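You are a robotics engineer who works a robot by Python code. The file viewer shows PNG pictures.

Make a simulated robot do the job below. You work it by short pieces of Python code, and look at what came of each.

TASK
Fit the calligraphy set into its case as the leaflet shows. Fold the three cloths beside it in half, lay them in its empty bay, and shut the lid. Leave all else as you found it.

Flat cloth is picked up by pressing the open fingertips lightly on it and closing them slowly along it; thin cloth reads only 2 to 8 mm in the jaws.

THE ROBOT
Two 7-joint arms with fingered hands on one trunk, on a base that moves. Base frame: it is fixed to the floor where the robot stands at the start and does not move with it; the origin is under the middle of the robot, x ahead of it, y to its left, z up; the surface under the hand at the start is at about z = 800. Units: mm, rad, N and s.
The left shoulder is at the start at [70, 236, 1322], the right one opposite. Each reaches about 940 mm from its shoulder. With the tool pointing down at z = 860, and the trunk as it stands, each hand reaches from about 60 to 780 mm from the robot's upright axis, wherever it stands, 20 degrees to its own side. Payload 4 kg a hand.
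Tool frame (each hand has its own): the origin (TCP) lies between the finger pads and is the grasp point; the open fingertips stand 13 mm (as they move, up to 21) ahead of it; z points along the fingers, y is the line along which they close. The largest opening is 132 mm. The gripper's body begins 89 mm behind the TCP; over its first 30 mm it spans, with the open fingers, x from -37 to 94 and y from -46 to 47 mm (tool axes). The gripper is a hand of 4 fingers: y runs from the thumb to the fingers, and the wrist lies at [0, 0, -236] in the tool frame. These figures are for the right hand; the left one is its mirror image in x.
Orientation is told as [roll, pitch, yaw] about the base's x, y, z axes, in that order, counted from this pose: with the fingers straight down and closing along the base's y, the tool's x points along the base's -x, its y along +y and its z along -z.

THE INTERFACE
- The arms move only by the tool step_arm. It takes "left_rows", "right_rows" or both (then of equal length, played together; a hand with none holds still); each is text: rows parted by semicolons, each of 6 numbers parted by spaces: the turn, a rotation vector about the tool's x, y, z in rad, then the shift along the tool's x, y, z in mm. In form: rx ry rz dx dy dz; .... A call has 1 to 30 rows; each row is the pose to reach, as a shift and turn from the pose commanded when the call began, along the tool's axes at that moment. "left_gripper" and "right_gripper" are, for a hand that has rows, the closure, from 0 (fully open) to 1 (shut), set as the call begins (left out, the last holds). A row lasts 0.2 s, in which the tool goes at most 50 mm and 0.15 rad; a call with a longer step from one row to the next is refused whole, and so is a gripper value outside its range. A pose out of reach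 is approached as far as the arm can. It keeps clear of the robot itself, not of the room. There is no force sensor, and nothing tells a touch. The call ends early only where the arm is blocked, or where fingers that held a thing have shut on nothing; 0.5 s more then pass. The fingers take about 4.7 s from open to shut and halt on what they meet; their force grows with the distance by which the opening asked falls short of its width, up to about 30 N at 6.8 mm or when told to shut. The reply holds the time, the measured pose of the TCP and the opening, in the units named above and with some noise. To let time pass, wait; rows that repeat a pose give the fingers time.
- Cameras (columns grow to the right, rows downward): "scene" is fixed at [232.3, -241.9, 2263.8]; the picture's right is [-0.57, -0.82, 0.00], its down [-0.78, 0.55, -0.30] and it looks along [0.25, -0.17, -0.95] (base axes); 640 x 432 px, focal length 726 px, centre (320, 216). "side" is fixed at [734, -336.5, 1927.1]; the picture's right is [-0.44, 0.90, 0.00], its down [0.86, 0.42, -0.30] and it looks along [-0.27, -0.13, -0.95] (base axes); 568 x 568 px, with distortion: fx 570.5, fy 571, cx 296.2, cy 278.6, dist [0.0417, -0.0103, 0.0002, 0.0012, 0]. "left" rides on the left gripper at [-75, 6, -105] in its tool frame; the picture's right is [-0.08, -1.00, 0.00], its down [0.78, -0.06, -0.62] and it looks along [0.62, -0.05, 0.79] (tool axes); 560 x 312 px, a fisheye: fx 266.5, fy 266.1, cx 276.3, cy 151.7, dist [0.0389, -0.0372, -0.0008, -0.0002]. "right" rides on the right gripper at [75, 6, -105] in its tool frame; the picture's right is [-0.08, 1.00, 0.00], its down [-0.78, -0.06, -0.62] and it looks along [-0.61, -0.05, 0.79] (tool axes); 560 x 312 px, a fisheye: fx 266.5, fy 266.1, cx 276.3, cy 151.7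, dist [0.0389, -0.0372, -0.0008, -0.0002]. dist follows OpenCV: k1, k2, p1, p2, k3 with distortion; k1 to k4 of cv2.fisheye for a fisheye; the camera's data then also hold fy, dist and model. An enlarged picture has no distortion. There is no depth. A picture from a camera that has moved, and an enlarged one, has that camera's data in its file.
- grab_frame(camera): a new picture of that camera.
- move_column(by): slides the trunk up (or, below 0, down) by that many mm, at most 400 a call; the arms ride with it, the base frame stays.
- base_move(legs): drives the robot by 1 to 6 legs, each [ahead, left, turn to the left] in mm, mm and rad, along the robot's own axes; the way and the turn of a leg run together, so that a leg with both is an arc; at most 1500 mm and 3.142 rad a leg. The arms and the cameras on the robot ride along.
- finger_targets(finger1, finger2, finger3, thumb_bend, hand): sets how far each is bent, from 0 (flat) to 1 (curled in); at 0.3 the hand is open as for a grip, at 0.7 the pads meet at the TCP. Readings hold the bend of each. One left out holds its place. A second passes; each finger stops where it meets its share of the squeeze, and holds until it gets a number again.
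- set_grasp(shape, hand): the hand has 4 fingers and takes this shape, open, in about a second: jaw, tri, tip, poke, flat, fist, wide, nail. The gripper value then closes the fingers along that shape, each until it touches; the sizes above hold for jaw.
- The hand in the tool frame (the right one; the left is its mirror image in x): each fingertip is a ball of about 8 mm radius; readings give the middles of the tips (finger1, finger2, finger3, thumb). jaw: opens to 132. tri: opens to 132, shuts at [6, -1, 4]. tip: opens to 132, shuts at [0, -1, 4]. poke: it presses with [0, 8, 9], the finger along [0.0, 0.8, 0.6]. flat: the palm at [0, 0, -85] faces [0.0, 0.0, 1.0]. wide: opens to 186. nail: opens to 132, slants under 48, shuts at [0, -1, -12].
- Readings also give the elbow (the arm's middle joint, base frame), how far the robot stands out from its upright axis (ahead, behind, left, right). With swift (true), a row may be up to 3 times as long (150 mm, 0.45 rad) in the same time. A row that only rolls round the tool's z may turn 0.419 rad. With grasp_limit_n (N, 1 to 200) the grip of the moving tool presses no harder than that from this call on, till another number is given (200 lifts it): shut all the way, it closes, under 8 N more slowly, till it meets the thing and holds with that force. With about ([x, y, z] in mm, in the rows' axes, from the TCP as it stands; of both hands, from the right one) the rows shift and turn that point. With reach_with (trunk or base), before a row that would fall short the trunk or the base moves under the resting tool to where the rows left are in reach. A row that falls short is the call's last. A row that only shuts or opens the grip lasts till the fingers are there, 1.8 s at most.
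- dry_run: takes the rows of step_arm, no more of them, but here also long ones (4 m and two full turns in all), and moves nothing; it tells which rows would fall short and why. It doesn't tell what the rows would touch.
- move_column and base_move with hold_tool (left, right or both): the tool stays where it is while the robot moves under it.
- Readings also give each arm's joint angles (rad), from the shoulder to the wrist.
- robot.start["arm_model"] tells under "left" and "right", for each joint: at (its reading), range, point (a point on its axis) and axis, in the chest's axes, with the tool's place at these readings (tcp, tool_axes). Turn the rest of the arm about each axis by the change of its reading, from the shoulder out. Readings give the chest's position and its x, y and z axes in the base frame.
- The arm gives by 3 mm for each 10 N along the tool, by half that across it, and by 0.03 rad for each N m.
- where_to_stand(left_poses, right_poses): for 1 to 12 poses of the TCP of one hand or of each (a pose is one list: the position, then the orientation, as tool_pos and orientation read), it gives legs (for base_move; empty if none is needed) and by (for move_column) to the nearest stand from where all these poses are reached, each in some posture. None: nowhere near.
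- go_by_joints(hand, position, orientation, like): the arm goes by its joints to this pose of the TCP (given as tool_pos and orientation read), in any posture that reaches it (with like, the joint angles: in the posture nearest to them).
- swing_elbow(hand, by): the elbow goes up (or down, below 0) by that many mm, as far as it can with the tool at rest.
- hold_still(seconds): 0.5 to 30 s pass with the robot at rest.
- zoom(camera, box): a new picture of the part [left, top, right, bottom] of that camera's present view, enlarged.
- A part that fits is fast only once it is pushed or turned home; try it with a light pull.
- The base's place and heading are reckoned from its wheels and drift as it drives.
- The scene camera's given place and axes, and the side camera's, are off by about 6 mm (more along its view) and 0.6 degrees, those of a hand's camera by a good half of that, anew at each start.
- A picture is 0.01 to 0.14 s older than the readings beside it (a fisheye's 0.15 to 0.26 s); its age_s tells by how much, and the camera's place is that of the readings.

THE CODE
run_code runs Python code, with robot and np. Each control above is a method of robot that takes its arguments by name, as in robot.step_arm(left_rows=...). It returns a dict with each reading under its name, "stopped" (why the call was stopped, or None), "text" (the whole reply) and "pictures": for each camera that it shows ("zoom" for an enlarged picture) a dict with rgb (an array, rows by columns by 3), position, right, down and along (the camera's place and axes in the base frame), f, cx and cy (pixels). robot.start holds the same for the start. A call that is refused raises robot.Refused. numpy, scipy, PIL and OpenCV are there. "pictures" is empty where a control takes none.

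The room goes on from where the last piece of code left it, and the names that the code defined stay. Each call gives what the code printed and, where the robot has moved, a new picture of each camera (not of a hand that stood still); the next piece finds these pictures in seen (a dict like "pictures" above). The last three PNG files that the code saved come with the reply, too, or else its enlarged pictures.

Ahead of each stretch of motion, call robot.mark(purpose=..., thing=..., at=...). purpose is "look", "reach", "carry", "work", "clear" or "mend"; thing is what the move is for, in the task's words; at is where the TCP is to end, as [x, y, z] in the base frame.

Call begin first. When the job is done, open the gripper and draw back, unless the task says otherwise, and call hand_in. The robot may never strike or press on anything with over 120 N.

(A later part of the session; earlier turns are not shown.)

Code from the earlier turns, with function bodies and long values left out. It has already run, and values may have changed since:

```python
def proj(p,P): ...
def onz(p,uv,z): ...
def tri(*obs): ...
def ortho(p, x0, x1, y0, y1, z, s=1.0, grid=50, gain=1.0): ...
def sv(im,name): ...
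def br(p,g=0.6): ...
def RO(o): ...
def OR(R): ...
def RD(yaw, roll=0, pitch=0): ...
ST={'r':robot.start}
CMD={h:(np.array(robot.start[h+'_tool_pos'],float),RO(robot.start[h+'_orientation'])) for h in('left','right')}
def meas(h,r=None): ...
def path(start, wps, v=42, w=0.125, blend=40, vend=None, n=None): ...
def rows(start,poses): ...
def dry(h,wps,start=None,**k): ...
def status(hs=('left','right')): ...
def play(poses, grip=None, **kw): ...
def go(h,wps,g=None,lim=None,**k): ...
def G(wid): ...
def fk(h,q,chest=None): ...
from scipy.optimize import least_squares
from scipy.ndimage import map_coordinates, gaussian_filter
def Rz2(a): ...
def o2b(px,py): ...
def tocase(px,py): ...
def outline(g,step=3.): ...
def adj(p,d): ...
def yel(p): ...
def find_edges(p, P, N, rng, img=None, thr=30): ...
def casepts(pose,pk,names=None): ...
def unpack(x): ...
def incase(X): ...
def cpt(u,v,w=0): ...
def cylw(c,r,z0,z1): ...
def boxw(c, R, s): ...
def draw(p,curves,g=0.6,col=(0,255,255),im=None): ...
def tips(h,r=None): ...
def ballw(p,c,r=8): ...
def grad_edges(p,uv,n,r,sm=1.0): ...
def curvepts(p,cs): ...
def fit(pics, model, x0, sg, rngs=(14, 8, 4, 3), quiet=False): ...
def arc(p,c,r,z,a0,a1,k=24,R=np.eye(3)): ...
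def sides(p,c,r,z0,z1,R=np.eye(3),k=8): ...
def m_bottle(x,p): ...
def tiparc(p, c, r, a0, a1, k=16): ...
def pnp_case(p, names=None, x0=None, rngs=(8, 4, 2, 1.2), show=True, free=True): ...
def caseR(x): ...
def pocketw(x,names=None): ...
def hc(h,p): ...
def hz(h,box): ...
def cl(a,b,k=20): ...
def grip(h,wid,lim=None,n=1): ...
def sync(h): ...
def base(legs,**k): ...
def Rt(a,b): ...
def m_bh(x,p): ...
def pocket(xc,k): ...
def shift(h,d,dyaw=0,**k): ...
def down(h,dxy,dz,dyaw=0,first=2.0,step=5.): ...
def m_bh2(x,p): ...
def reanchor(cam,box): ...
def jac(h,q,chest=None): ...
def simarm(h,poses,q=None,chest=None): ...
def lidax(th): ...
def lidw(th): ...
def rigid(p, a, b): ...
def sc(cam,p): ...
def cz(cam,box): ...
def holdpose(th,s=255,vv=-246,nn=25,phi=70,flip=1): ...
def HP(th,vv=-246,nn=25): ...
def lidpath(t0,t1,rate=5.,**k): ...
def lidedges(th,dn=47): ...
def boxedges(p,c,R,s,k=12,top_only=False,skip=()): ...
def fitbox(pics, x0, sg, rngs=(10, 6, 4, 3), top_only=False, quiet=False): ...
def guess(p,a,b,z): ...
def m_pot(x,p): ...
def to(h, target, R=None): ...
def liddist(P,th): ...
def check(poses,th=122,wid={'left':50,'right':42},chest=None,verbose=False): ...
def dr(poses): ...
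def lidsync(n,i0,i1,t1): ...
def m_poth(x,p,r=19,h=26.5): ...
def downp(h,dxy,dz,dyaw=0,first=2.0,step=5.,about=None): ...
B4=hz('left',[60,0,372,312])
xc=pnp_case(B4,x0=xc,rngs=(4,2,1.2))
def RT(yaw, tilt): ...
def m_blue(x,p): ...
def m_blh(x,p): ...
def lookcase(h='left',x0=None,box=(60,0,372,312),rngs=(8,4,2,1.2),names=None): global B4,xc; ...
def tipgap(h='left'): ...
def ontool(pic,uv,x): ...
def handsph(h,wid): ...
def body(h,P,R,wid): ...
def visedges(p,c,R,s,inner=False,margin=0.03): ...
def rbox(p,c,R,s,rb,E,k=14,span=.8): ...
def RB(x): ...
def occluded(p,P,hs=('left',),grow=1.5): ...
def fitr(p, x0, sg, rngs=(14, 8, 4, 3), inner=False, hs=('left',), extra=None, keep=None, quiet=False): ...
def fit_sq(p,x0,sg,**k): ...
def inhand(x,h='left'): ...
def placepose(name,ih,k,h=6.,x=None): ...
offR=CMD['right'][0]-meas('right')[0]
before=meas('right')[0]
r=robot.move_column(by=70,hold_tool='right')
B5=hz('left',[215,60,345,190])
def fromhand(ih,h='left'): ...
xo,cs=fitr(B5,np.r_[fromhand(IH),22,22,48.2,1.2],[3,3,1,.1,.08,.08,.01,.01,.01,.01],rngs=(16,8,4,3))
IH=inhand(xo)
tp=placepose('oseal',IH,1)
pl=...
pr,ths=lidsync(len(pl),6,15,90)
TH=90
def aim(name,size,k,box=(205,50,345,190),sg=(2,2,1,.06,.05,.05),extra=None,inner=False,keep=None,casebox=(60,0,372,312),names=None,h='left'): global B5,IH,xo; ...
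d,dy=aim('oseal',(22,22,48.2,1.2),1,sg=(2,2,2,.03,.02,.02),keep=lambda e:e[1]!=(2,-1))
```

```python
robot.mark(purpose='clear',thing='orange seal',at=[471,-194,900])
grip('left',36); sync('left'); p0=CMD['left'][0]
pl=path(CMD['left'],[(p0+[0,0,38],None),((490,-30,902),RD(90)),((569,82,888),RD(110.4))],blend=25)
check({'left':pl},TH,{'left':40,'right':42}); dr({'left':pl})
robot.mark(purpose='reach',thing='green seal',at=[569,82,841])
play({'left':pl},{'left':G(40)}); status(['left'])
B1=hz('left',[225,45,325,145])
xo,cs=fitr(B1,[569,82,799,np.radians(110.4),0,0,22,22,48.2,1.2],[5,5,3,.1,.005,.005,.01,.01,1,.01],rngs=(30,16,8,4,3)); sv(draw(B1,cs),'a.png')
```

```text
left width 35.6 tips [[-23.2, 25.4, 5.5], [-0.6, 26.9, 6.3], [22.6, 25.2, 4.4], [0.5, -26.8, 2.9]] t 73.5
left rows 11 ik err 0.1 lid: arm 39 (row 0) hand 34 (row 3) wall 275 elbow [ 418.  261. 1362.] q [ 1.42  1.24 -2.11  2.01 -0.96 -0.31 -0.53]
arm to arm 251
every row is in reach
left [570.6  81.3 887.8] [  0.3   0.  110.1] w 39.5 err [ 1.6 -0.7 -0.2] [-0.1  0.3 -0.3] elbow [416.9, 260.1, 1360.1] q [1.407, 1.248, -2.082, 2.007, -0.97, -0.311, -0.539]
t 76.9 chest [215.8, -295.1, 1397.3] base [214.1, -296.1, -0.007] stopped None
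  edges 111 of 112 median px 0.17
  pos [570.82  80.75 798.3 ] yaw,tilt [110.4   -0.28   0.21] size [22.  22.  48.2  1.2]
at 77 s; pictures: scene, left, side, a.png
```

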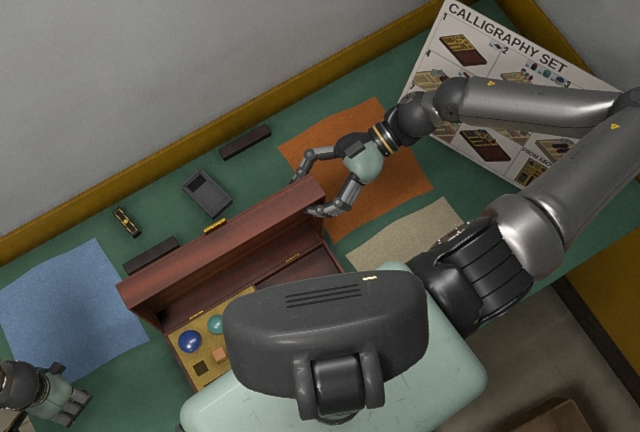

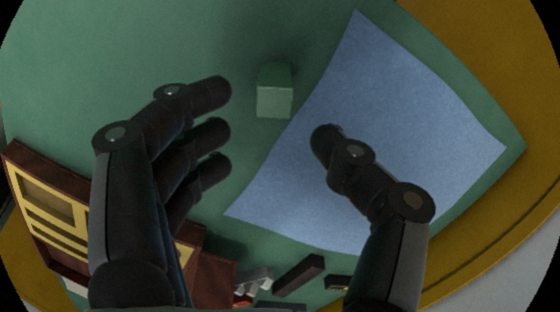

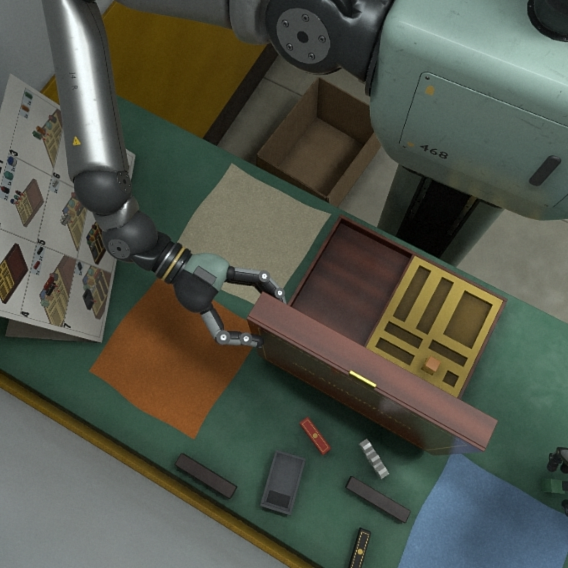

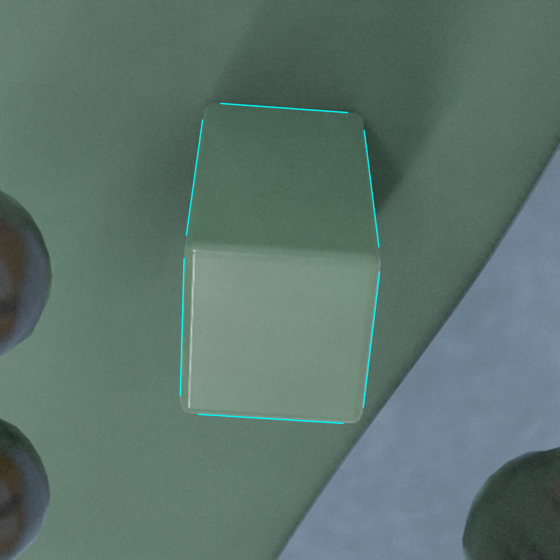

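```python
def pick(h,c,R,off,wid,lim,g=None,via=25):
    # c: the thing's middle at the height of the fingertips; off: where that shall lie in the tool frame
    t=to(h,np.array(c,float)-R@np.array(off,float),R)
    go(h,[(t[0]+[0,0,via],R),t],g=g,v=24,blend=8); grip(h,wid,lim); status([h])
Rg=RD(110.6); pick('left',xo[:3]+[0,0,38],Rg,[2,1.5,4],14,8)
B5=hz('left',[215,60,345,190])
xo,cs=fitr(B5,np.r_[xo[:4],0,0,22,22,48.2,1.2],[3,3,.7,.1,.05,.05,.01,.01,.01,.01],rngs=(20,10,5,3)); sv(draw(B5,cs),'b.png'); IH=inhand(xo); print(IH[0].round(2))
sync('left'); p0=CMD['left'][0]; tp=placepose('gseal',IH,1)
pl=path(CMD['left'],[(p0+[-8,-5,45],None),((485,-60,895),tp[1]),(tp[0]+[0,0,14],None),tp],blend=25)
check({'left':pl+path(pl[-1],[(tp[0]-[0,0,17],None)])},TH,{'left':22,'right':42})
robot.mark(purpose='carry',thing='green seal',at=[round(tp[0][0]),round(tp[0][1]),863])
play({'left':pl}); status(['left'])
d,dy=aim('gseal',(22,22,48.2,1.2),1)
```

```text
left width 19.5 tips [[-22.7, 12.6, 4.2], [0.0, 18.1, 6.7], [22.7, 16.1, 4.0], [0.3, -16.7, 2.1]] t 79.3
left [570.6  83.2 839.7] [ 3.000e-01 -1.000e-01  1.101e+02] w 19.5 err [ 0.7 -0.7 -0.8] [ 0.   0.3 -0.5] elbow [437.0, 249.1, 1343.1] q [1.337, 1.169, -2.154, 1.897, -0.824, -0.318, -0.585]
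t 79.3 chest [215.9, -295.2, 1396.3] base [214.1, -296.1, -0.007] stopped None
  edges 65 of 70 median px 0.27
  pos [570.98  81.65 797.6 ] yaw,tilt [110.36   0.46  -1.87] size [22.  22.  48.2  1.2]
[ 1.67e+00 -3.00e-02  4.21e+01]
left rows 12 ik err 0.2 lid: arm 12 (row 11) hand 36 (row 7) wall 274 elbow [ 573.  100. 1283.] q [ 1.25  0.55 -2.11  2.18 -1.12 -0.58 -0.07]
arm to arm 263
left [ 473.4 -148.9  881. ] [ 2.5 -0.3 86. ] w 17.4 err [ 0.3 -0.   0.9] [-0.   0.3 -0.1] elbow [574.0, 102.9, 1293.0] q [1.272, 0.567, -2.094, 2.234, -1.161, -0.569, -0.03]
t 82.3 chest [216.5, -296.2, 1398.0] base [214.1, -296.1, -0.007] stopped None
  case edges 162 median px 0.08 pose [ 416.5 -217.1  832.5] [-3.6  -0.03  0.54]
  edges 73 of 73 median px 0.29
  pos [ 471.49 -150.17  838.23] yaw,tilt [86.15  0.57  0.67] size [22.  22.  48.2  1.2]
in tool [ 1.61 -0.06 42.8 ] to pocket [ 0.09  0.5  -6.29] yaw 0.25 tilt [0.6  0.12] tip gap 35.7
at 82 s; pictures: scene, left, side, b.png, a.png
```

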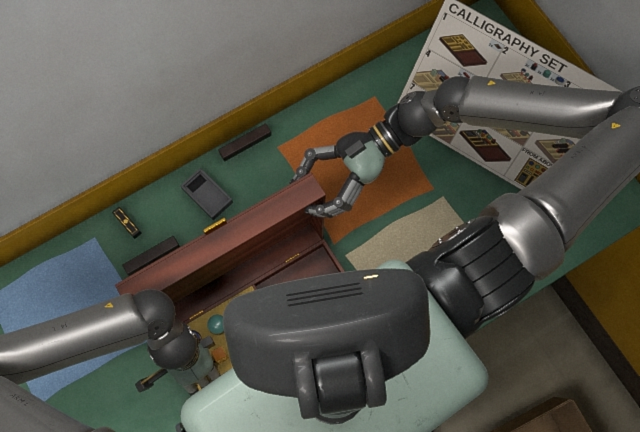

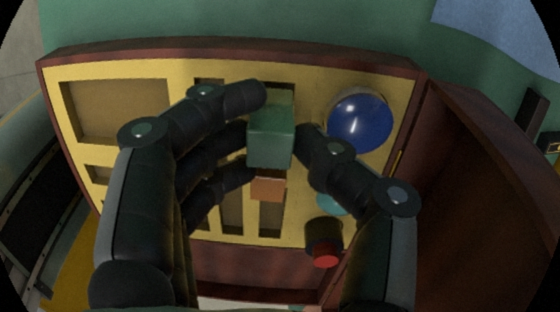

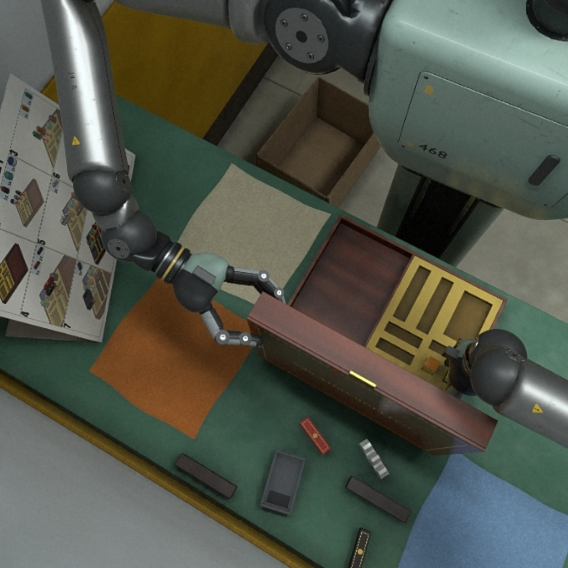

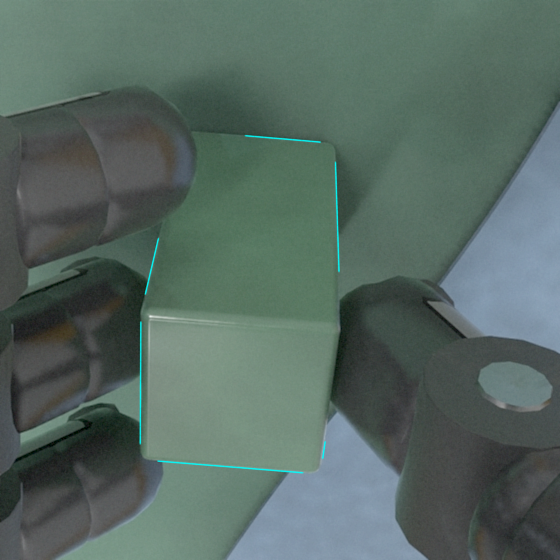

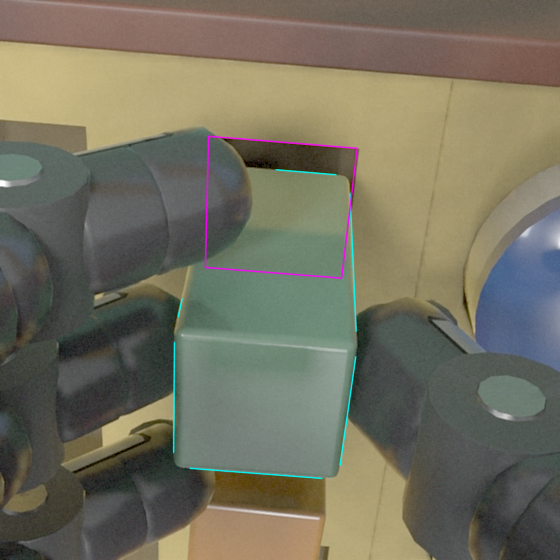

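```python
pl=downp('left',(0.0,0.6),17.5,dyaw=dy,first=2); pr,ths=lidsync(len(pl),0,3,95)
play({'left':pl,'right':pr}); TH=95; status(['left'])
d,dy=aim('gseal',(22,22,48.2,1.2),1,sg=(2,2,2,.03,.02,.02),keep=lambda e:e[1]!=(2,-1))
```

```text
left [ 473.4 -148.3  863.4] [ 2.4 -0.3 86.1] w 17.4 err [ 0.3 -0.   0.8] [-0.   0.2 -0.2] elbow [570.0, 102.9, 1282.1] q [1.236, 0.567, -2.105, 2.185, -1.122, -0.593, -0.084]
t 83.6 chest [216.5, -296.1, 1398.0] base [214.1, -296.1, -0.007] stopped None
  case edges 162 median px 0.08 pose [ 417.1 -217.9  830. ] [-3.59  0.01  0.47]
  edges 61 of 62 median px 0.23
  pos [ 471.73 -149.56  820.68] yaw,tilt [86.    0.44  0.64] size [22.  22.  48.2  1.2]
in tool [ 1.59 -0.21 42.74] to pocket [ 0.37 -0.81  8.87] yaw 0.41 tilt [0.42 0.17] tip gap 20.7
at 84 s; pictures: scene, right, left, side, a.png
```

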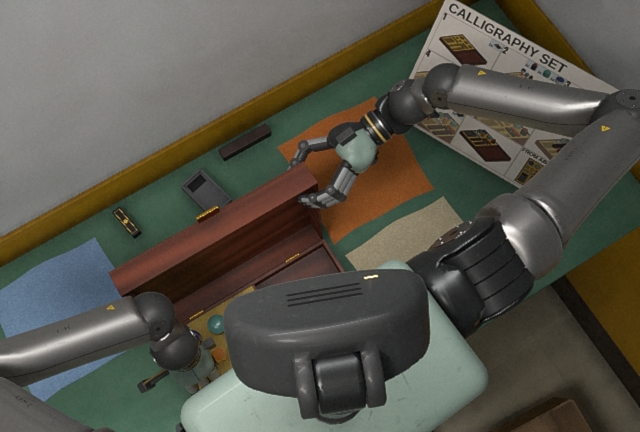

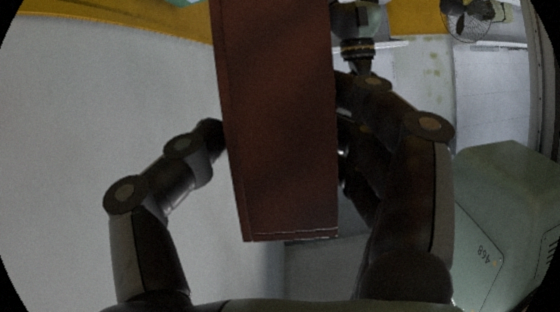

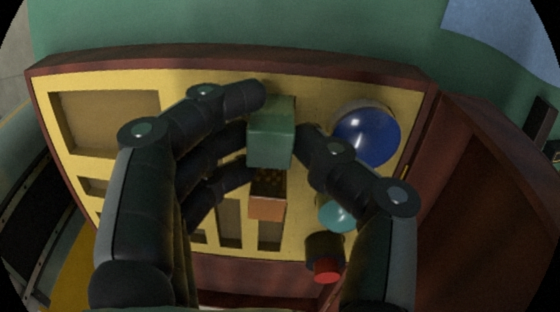

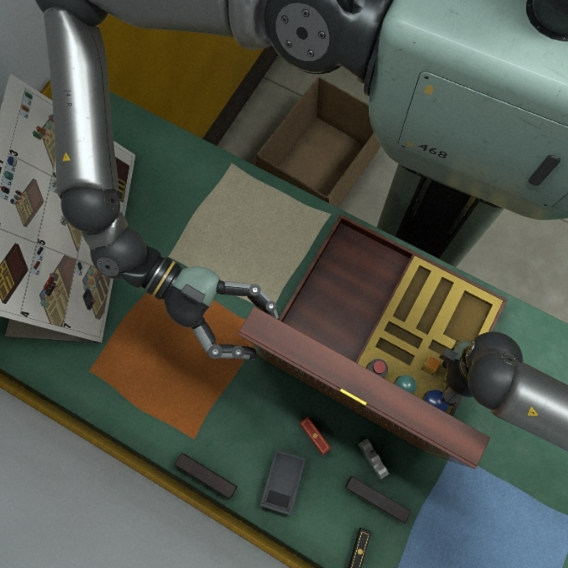

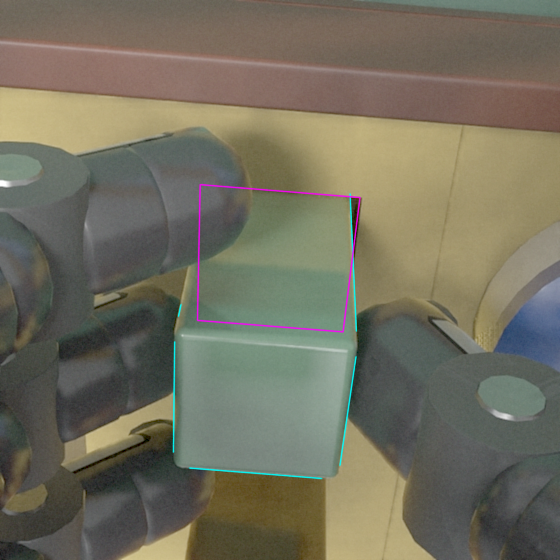

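```python
r=robot.grab_frame(camera='left'); print(r.get('t'),r['pictures']['left']['age_s'],r['pictures']['left']['position'],B4['position'])
lookcase()
robot.mark(purpose='clear',thing='green seal',at=[473,-148,900])
grip('left',35); lookcase(); B5=hz('left',[205,50,345,190]); pk_=pocket(xc,'gseal')
xo,cs=fitr(B5,np.r_[pk_-[0,0,11],xc[3]+np.pi/2,0,0,22,22,48.2,1.2],[1,1,4,.03,.01,.01,.01,.01,.01,.01],keep=lambda e:e[1]!=(2,-1)); print(pk_-xo[:3]); sv(draw(B5,cs),'a.png')
```

```text
None 0.168 [477.3 -74.8 968.6] [478.96466  -73.95349  967.889595]
  case edges 162 median px 0.09 pose [ 417.1 -217.9  830. ] [-3.59  0.01  0.47]
left width 34.8 tips [[-22.5, 24.7, 4.4], [0.8, 26.4, 5.0], [22.6, 25.7, 4.9], [0.3, -27.0, 2.1]] t 85.0
  case edges 167 median px 0.11 pose [ 416.1 -217.6  832.2] [-3.55 -0.04  0.47]
  edges 95 of 98 median px 0.37
  pos [ 471.51 -149.51  819.68] yaw,tilt [85.7   0.77  0.46] size [22.  22.  48.2  1.2]
[-0.43347557 -0.5436631  12.03313787]
at 85 s; pictures: scene, left, side, a.png
```

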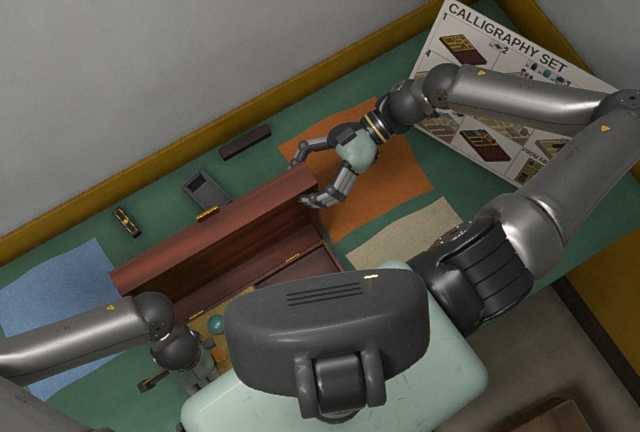

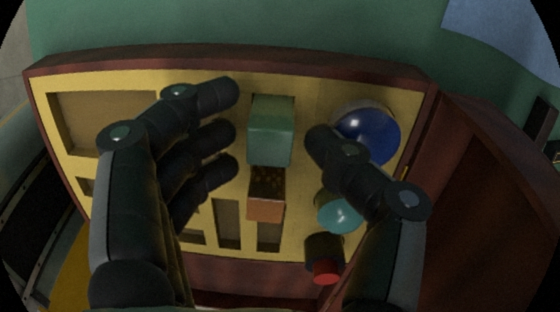

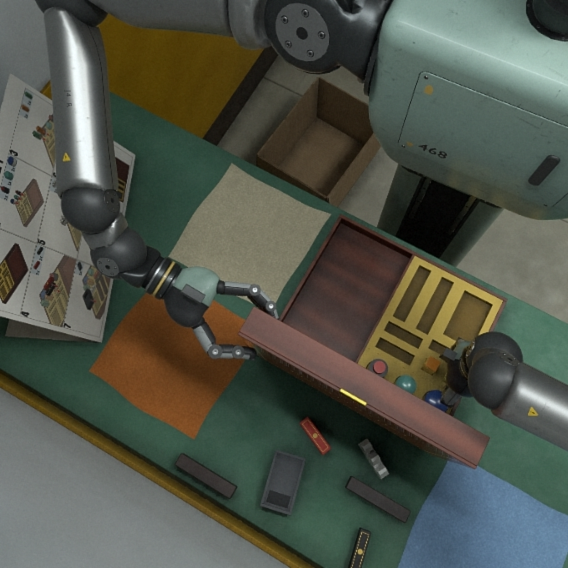

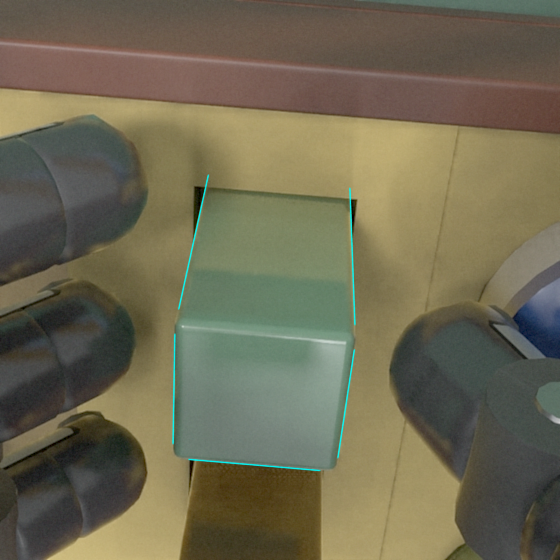

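```python
sync('left'); p0=CMD['left'][0]
pl=path(CMD['left'],[(p0+[0,0,36],None),((490,-34,898),None),((715,-34,895),RD(120)),((816,-181,868),RD(185.3))],blend=28)
check({'left':pl+path(pl[-1],[((817,-181,817),None)])},TH,{'left':36,'right':42},verbose=True); dr({'left':pl+path(pl[-1],[((817,-181,817),None)])})
```

```text
left rows 25 ik err 0.2 lid: arm 46 (row 0) hand 42 (row 1) wall 21 elbow [ 604.  -49. 1260.] q [ 1.18  0.12 -1.8   0.72 -1.1  -0.05  0.73]
 arm [ 46  58  62  80  78  60  54  57  62  75  78  76  76  79  85  93 103 105
 102 100  98  92  79  66  62] 
 hand [ 47  42  49  69  67  57  51  47  46  57  67  65  64  71  67  60  61  71
  83  92  96  97  99 101 102] 
 j5 [-1.17 -1.18 -1.13 -1.08 -1.06 -1.07 -1.07 -1.07 -1.07 -1.08 -1.09 -1.1
 -1.12 -1.13 -1.14 -1.16 -1.17 -1.18 -1.19 -1.19 -1.2  -1.18 -1.15 -1.11
 -1.1 ]
arm to arm 271
every row is in reach
at 85 s; pictures: scene, side
```

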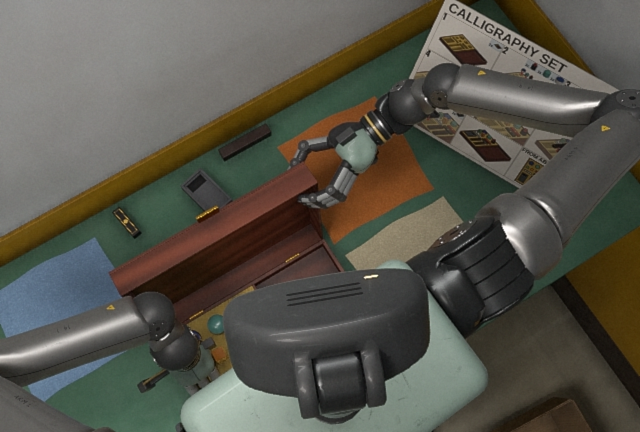

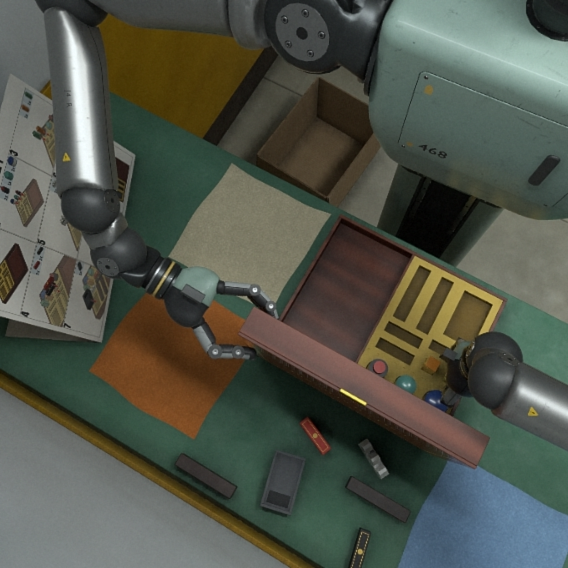

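```python
robot.mark(purpose='reach',thing='black ink stick',at=[817,-181,817])
play({'left':pl}); status(['left'])
B1=hz('left',[205,30,355,180])
xo,cs=fitr(B1,[818,-181,797.5,np.radians(5.3),0,0,72,20,20,1],[5,5,3,.1,.005,.005,.01,.01,.5,.01],rngs=(14,8,4,3)); sv(draw(B1,cs),'a.png')
im=ortho(B1,xo[0]-45,xo[0]+45,xo[1]-25,xo[1]+25,xo[2]+xo[8],8,5,2); sv(im,'b.png')
```

```text
left [ 815.5 -182.   867. ] [  -0.3   -0.2 -174.9] w 35.1 err [-0.5 -1.  -1. ] [ 0.3  0.3 -0.2] elbow [611.0, -15.1, 1286.0] q [1.253, 0.222, -1.723, 0.942, -1.211, -0.124, 0.815]
t 89.7 chest [217.4, -297.1, 1398.2] base [214.1, -296.1, -0.007] stopped None
  edges 53 of 112 median px 0.05
  pos [ 823.92 -179.66  789.62] yaw,tilt [ 6.25 -0.02  0.05] size [72.   20.   19.64  1.  ]
at 90 s; pictures: scene, left, side, a.png, b.png
```

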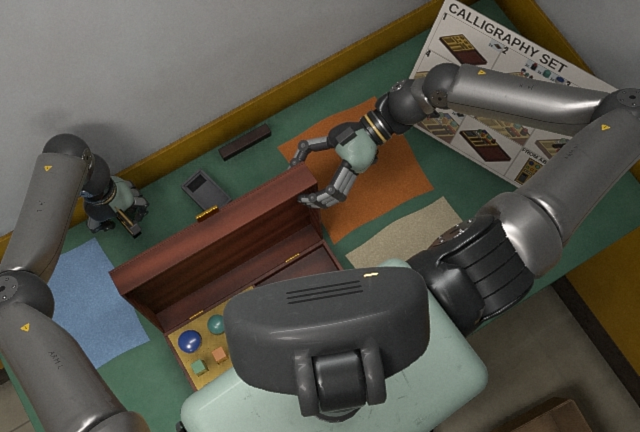

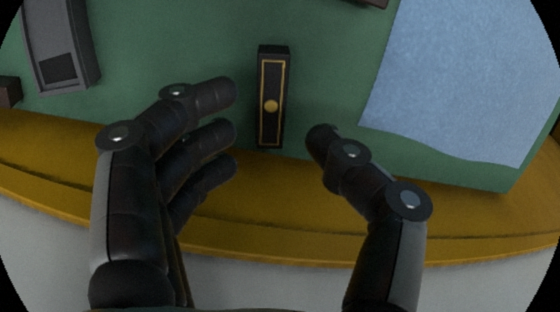

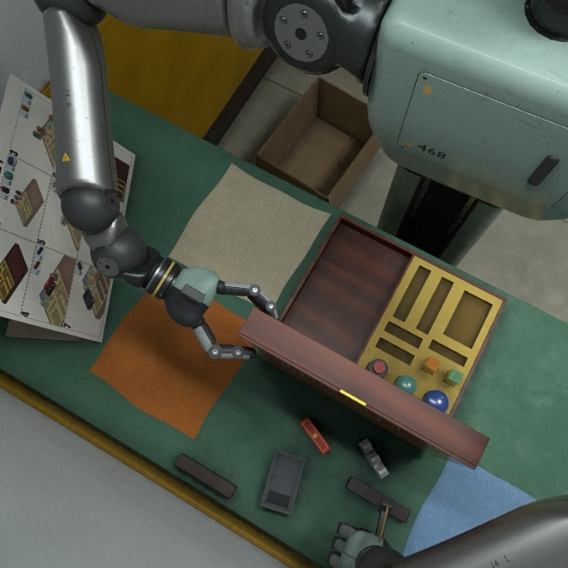

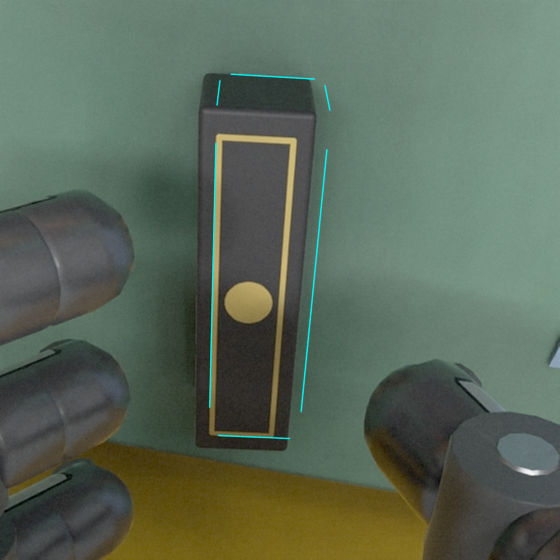

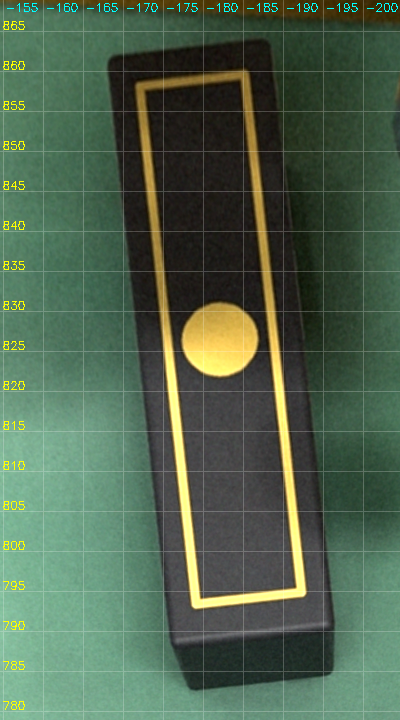

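```python
GF=[63.,13.]
def goldimg(p):
    a=255*(p['rgb']/255.)**0.6; return gaussian_filter(a[...,1]-a[...,2]+0.3*a[...,1],0.8)
def framecurves(x,gf,k=16):
    R=RB(x); a,b=gf[0]/2,gf[1]/2; s=np.linspace(-.8,.8,2*k); t=np.linspace(-.55,.55,k)
    C=[np.c_[s*a,0*s+sg*b] for sg in(-1,1)]+[np.c_[0*t+sg*a,t*b] for sg in(-1,1)]
    return [np.c_[c,np.full(len(c),x[8])]@R.T+x[:3] for c in C]
def ridge(p,I,uv,n,r):
    out=uv.copy(); w=np.zeros(len(uv)); s=np.arange(-r-8,r+8.01,0.5); H,W=I.shape
    for i in range(len(uv)):
        q=uv[i]+s[:,None]*n[i]
        if q.min()<1 or q[:,0].max()>W-2 or q[:,1].max()>H-2: continue
        v=map_coordinates(I,[q[:,1],q[:,0]],order=1); g=np.zeros_like(v); g[14:-14]=v[14:-14]-np.maximum(v[:-28],v[28:])
        j=int(np.argmax(g))
        if g[j]<8: continue
        seg=slice(j-14,j+15); base=np.linspace(v[j-14],v[j+14],29); ww=np.clip(v[seg]-base-0.5*(v[j]-base[14]),0,None)
        out[i]=uv[i]+(s[seg]*ww).sum()/ww.sum()*n[i]; w[i]=1
    return out,w
def fitstick(p,x0,sg,rngs=(20,10,4,3),free=False,hs=('left',),keep=None):
    x0=np.r_[x0,GF]; sg=np.r_[sg,[1,1] if free else [1e-3,1e-3]]; x=x0.copy(); I=goldimg(p)
    for it,r in enumerate(rngs):
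        Mf=[~occluded(p,c,hs) for c in framecurves(x,x[10:])]; F=lambda x:[c[k] for c,k in zip(framecurves(x,x[10:]),Mf) if k.sum()>=3]
        uv,n=curvepts(p,F(x)); e,w=ridge(p,I,uv,n,r); mods=[(F,e,n,w)]
        if it>=len(rngs)-2:
            E=[e_ for e_ in visedges(p,x[:3],RB(x),x[6:9]) if keep is None or keep(e_)]; raw=lambda x:rbox(p,x[:3],RB(x),x[6:9],x[9],E); M=[~occluded(p,c,hs) for c in raw(x)]
            S=lambda x:[c[k] for c,k in zip(raw(x),M) if k.sum()>=3]; uv,n2=curvepts(p,S(x)); e2,w2=grad_edges(p,uv,n2,r); mods.append((S,e2,n2,w2))
        def res(x): return [((proj(p,np.vstack(m(x)))-e)*n).sum(1) for m,e,n,w in mods]
        def f(x):
            k=max(r/4,.7); return np.concatenate([(x-x0)/sg]+[m[3]*np.sign(rr)*np.sqrt(np.log1p((rr/k)**2)) for m,rr in zip(mods,res(x))])
        x=least_squares(f,x,x_scale=sg).x
    print('  ',[(int((m[3]>.3).sum()),len(rr),float(np.median(np.abs(rr[m[3]>.3])).round(2))) for m,rr in zip(mods,res(x))],'pos',x[:3].round(2),'yaw,tilt',np.degrees(x[3:6]).round(2),x[6:].round(2))
    return x,F(x)+S(x)
xo,cs=fitstick(B1,[821,-182.5,797,np.radians(6),0,0,72,20,20,1],[5,5,1.5,.1,.005,.005,.01,.01,.5,.01],rngs=(20,10,6,4,3),free=True); sv(draw(B1,cs),'a.png')
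```

```text
[(96, 96, 0.08), (112, 112, 0.17)] pos [ 822.93 -182.75  794.46] yaw,tilt [ 6.21 -0.3   0.5 ] [72.   20.   21.45  1.   62.75 12.7 ]
at 90 s; pictures: a.png
```

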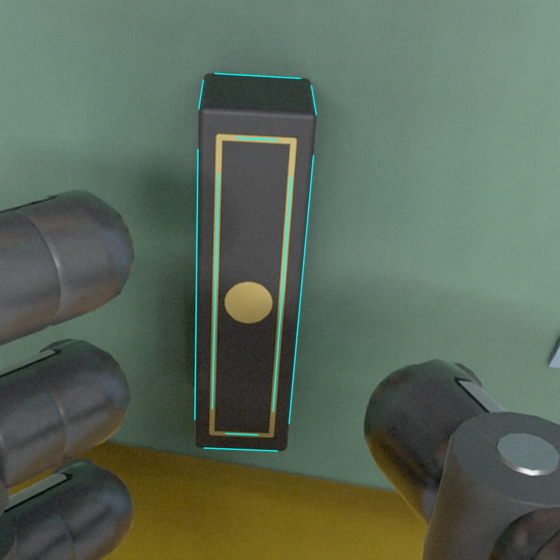

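```python
GF=[62.75,12.7]; STK=(72,20,21.5,1.)
Rg=RD(np.degrees(xo[3])+180.2); pick('left',xo[:3]+[0,0,15.5],Rg,[0.5,1,4.6],10,10)
B5=hz('left',[200,45,350,195])
xo,cs=fitstick(B5,np.r_[xo[:4],0,0,STK],[3,3,2,.05,.05,.03,.01,.01,.01,.01]); sv(draw(B5,cs),'b.png'); IH=inhand(xo); print(IH[0].round(2))
sync('left'); p0=CMD['left'][0]; tp=placepose('black',IH,-1); print(tp[0].round(1),np.degrees(OR(tp[1])).round(1))
pl=path(CMD['left'],[(p0+[-6,0,55],None),((715,-30,888),RD(125)),((490,-30,888),tp[1]),((425,-110,890),None),((428,-250,888),None),(tp[0]+[0,0,14],None),tp],blend=25)
check({'left':pl+path(pl[-1],[(tp[0]-[0,0,14],None)])},TH,{'left':20,'right':42},verbose=True); dr({'left':pl+path(pl[-1],[(tp[0]-[0,0,14],None)])})
```

```text
left width 20.0 tips [[-23.2, 17.1, 4.1], [0.6, 16.6, 5.6], [23.0, 17.4, 5.2], [1.1, -16.7, 2.3]] t 93.0
left [ 822.7 -181.4  814.5] [-2.000e-01 -1.000e-01 -1.741e+02] w 20.0 err [-0.1 -0.6 -1.1] [ 0.2  0.1 -0.5] elbow [603.1, -52.1, 1256.9] q [1.171, 0.113, -1.77, 0.686, -1.112, -0.073, 0.705]
t 93.0 chest [217.4, -296.9, 1398.2] base [214.1, -296.1, -0.007] stopped None
   [(96, 96, 0.07), (79, 93, 0.26)] pos [ 822.13 -182.48  796.16] yaw,tilt [5.9  2.58 0.28] [72.   20.   21.5   1.   62.75 12.7 ]
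[-0.64  1.07 18.34]
[ 434.  -263.5  856.3] [ 2.4 -0.1 86.3]
left rows 26 ik err 0.2 lid: arm 38 (row 25) hand 49 (row 11) wall 17 elbow [ 587.  -26. 1227.] q [ 1.1   0.18 -2.04  2.01 -1.25 -0.61  0.2 ]
 arm [ 74  97 102 106  99  89  82  78  78  81  77  64  60  59  69  86  85  76
  79  77  72  66  54  46  42  38] 
 hand [104  94  81  67  59  61  73  69  69  73  61  49  51  58  63  75  82  85
  95 100 117 112 101  93  88  84] 
 j5 [-1.15 -1.21 -1.21 -1.2  -1.19 -1.17 -1.16 -1.14 -1.12 -1.11 -1.09 -1.09
 -1.08 -1.07 -1.06 -1.05 -1.08 -1.13 -1.2  -1.27 -1.32 -1.34 -1.32 -1.29
 -1.27 -1.25]
arm to arm 154
every row is in reach
at 93 s; pictures: scene, left, side, b.png
```

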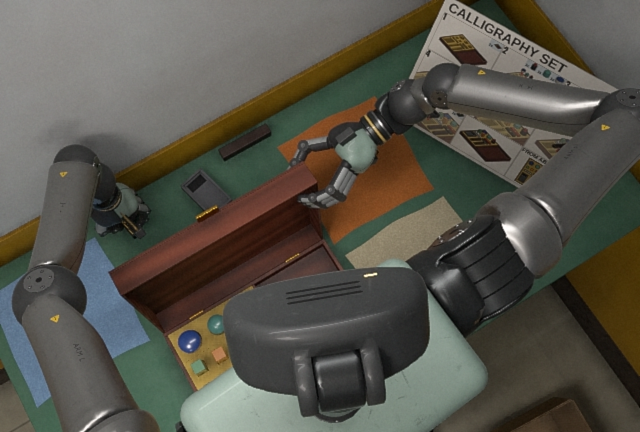

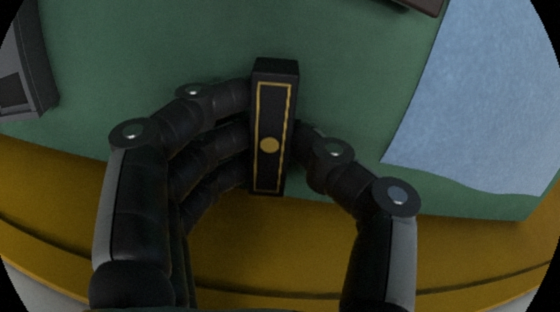

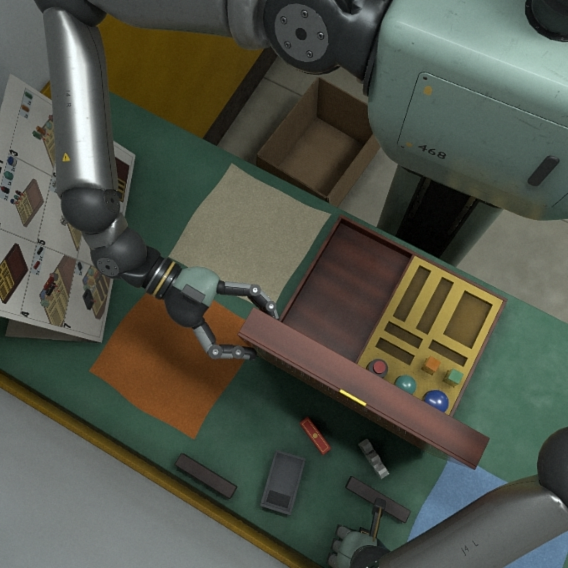

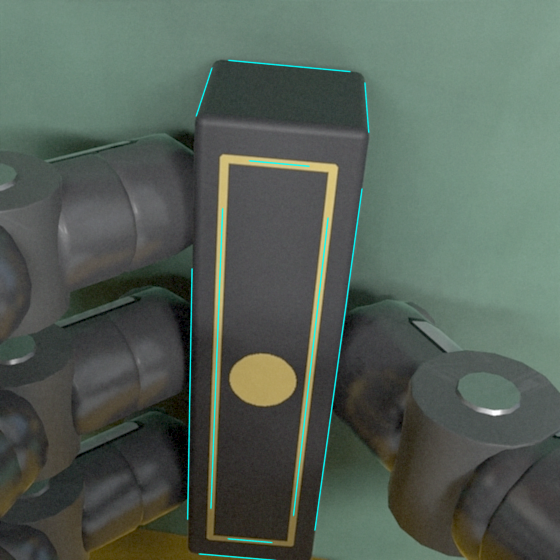

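```python
robot.mark(purpose='carry',thing='black ink stick',at=[434,-263,843])
play({'left':pl}); status(['left'])
def aims(name,k,keep=None,sg=(2,2,1.5,.05,.04,.03)):
    global IH,xo,B5
    lookcase(); B5=hz('left',[195,45,355,205])
    xo,cs=fitstick(B5,np.r_[fromhand(IH),STK],list(sg)+[.01]*4,rngs=(14,8,4,3),keep=keep); IH=inhand(xo)
    d=pocket(xc,name)-xo[:3]; dy=(xc[3]+k*np.pi/2-xo[3]+np.pi)%(2*np.pi)-np.pi
    print('in tool',IH[0].round(2),'to pocket',d.round(2),'yaw',np.degrees(dy).round(2),'tilt',np.degrees(xo[4:6]-xc[4:6]).round(2),'tip gap %.1f'%tipgap())
    sv(draw(B5,pocketw(xc,[name]),0.5,(255,0,255),im=draw(B5,cs,0.5)),'a.png'); return d,dy
d,dy=aims('black',-1); sv(draw(B4,pocketw(xc)),'b.png')
```

```text
left [ 432.1 -262.7  857.8] [ 2.7 -0.1 86.2] w 18.7 err [-1.9  0.8  1.5] [ 0.   0.3 -0.1] elbow [600.9, -39.2, 1254.1] q [1.19, 0.141, -2.1, 2.07, -1.215, -0.564, 0.283]
t 98.4 chest [216.3, -297.5, 1397.8] base [214.1, -296.1, -0.007] stopped None
  case edges 103 median px 0.19 pose [ 415.2 -217.6  832. ] [-3.62  0.04  0.71]
   [(96, 96, 0.04), (87, 92, 0.21)] pos [ 431.15 -262.74  838.85] yaw,tilt [-94.07   0.28   1.44] [72.   20.   21.5   1.   62.75 12.7 ]
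in tool [ 0.14  0.06 18.97] to pocket [ 0.09  0.05 -7.06] yaw 0.46 tilt [0.24 0.73] tip gap 12.3
at 98 s; pictures: scene, left, side, a.png, b.png
```

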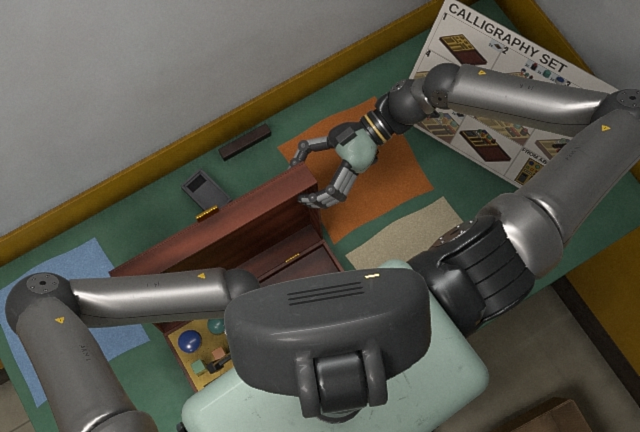

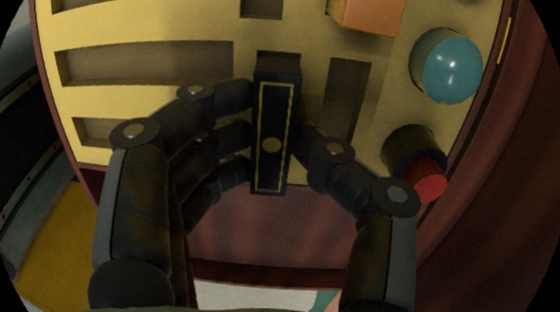

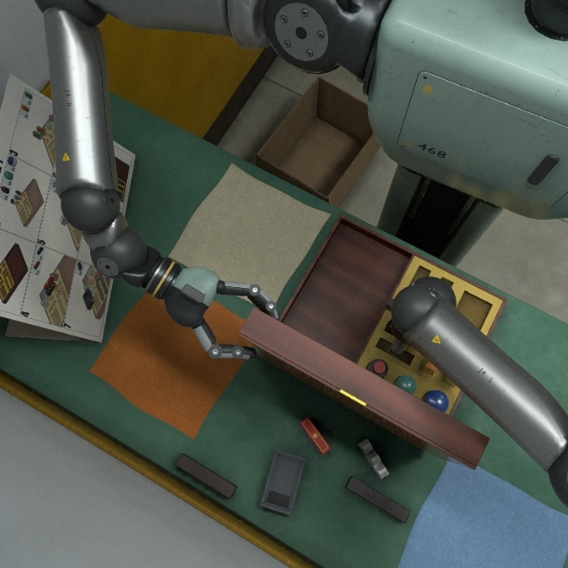

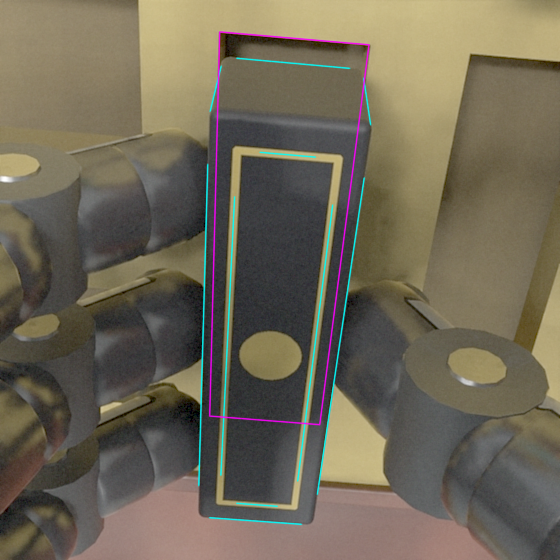

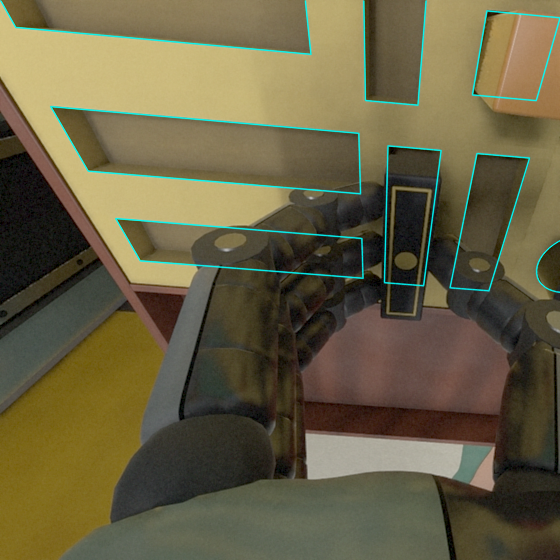

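```python
play({'left':downp('left',(0.0,0.2),12.3,dyaw=dy,first=2,step=4)}); status(['left'])
d,dy=aims('black',-1,keep=lambda e:e[1]!=(2,-1))
```

```text
left [ 432.7 -262.4  848.1] [ 2.5 -0.1 86.6] w 19.0 err [-1.3  0.9  4.1] [ 0.   0.1 -0.1] elbow [598.1, -37.2, 1248.1] q [1.171, 0.145, -2.11, 2.044, -1.194, -0.579, 0.258]
t 99.7 chest [216.0, -297.4, 1397.9] base [214.2, -296.1, -0.007] stopped None
  case edges 97 median px 0.23 pose [ 415.3 -218.2  831.9] [-3.38  0.12  0.73]
   [(96, 96, 0.09), (75, 76, 0.39)] pos [ 431.53 -262.34  829.57] yaw,tilt [-9.371e+01  4.600e-01  6.000e-02] [72.   20.   21.5   1.   62.75 12.7 ]
in tool [ 0.05  0.36 18.56] to pocket [-0.04 -0.91  2.07] yaw 0.33 tilt [ 0.34 -0.67] tip gap 3.5
at 100 s; pictures: scene, left, side, a.png
```

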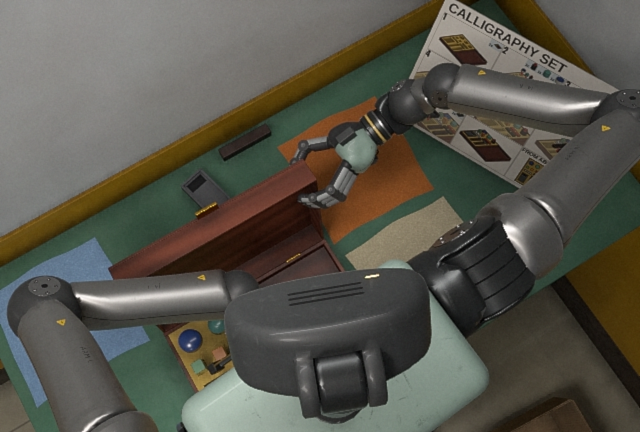

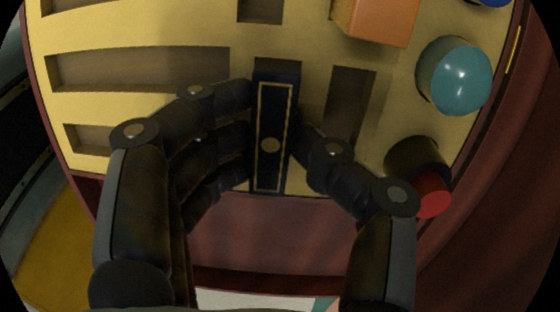

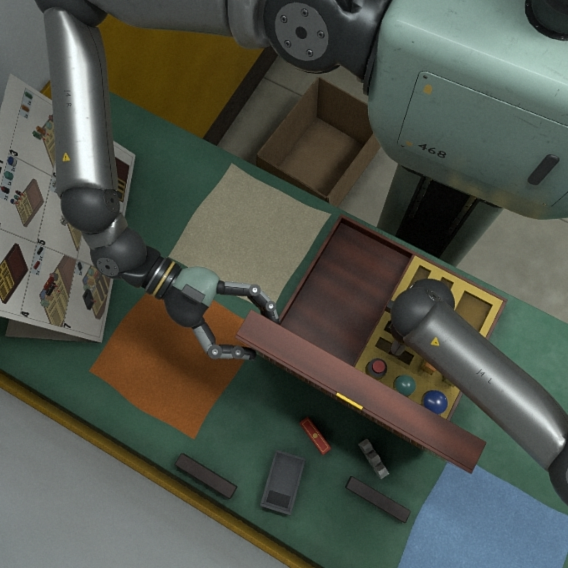

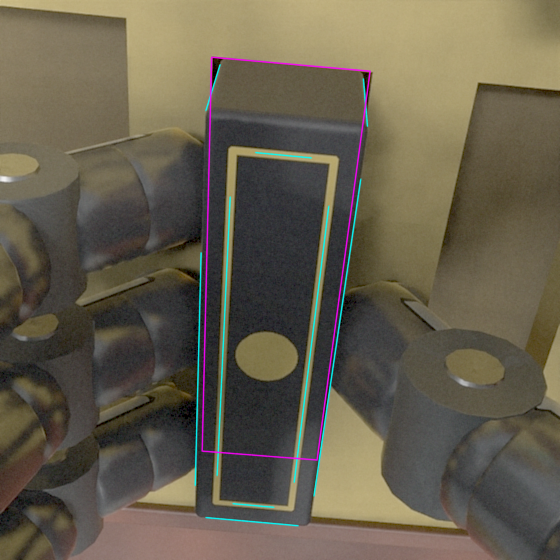

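```python
Fl=cz('side',[200,240,495,540]); x=fit([Fl],lambda x,p:lidedges(x[0],46.6),[96],[3],rngs=(8,4,3)); print('lid',x); reanchor('side',[335,245,520,435])
P,R=fk('left',ST['r']['left_joint angles']); C,r=body('left',P,R,20); print('arm to lid',(liddist(C,x[0])-r).min())
robot.mark(purpose='clear',thing='black ink stick',at=[433,-262,890])
def release(h,wid,up=0,n=2):
    p1=CMD[h][0]+[0,0,up]; play({h:[(p1,CMD[h][1])]*n},{h:G(wid)}); print(h,'width',ST['r'][h+'_gripper_width'])
release('left',32,2.4,3); status(['left'])
def seated(name,k):
    lookcase(); B5=hz('left',[195,30,355,190]); pk_=pocket(xc,name)
    xo,cs=fitstick(B5,np.r_[pk_-[0,0,12],xc[3]+k*np.pi/2,xc[4:6],STK],[2,2,6,.03,.05,.05]+[.01]*4,rngs=(24,12,6,3),keep=lambda e:e[1]==(2,1)); print('below the rim',(pk_-xo[:3]).round(2)); sv(draw(B5,cs,.5),'a.png')
seated('black',-1)
```

```text
edges 68 of 75 median px 1.35
lid [95.89216757]
  case edges 107 median px 0.07 pose [ 416.4 -217.1  832.1] [-5.2  0.  -0. ]
arm to lid 50.592308529695
left width 30.4
left [ 432.1 -261.9  848.6] [ 2.6 -0.1 86.7] w 30.4 err [-1.9  1.4  2.2] [ 0.   0.2 -0.1] elbow [598.1, -37.2, 1248.1] q [1.173, 0.147, -2.11, 2.046, -1.196, -0.576, 0.26]
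t 103.0 chest [216.3, -297.3, 1397.8] base [214.1, -296.1, -0.007] stopped None
  case edges 99 median px 0.2 pose [ 416.3 -217.2  832.4] [-5.6   0.05  0.7 ]
   [(96, 96, 0.16), (70, 70, 0.79)] pos [ 430.9  -262.07  820.9 ] yaw,tilt [-94.75   2.03   0.21] [72.   20.   21.5   1.   62.75 12.7 ]
below the rim [-0.16 -0.77 11.31]
at 103 s; pictures: scene, left, side, a.png
```

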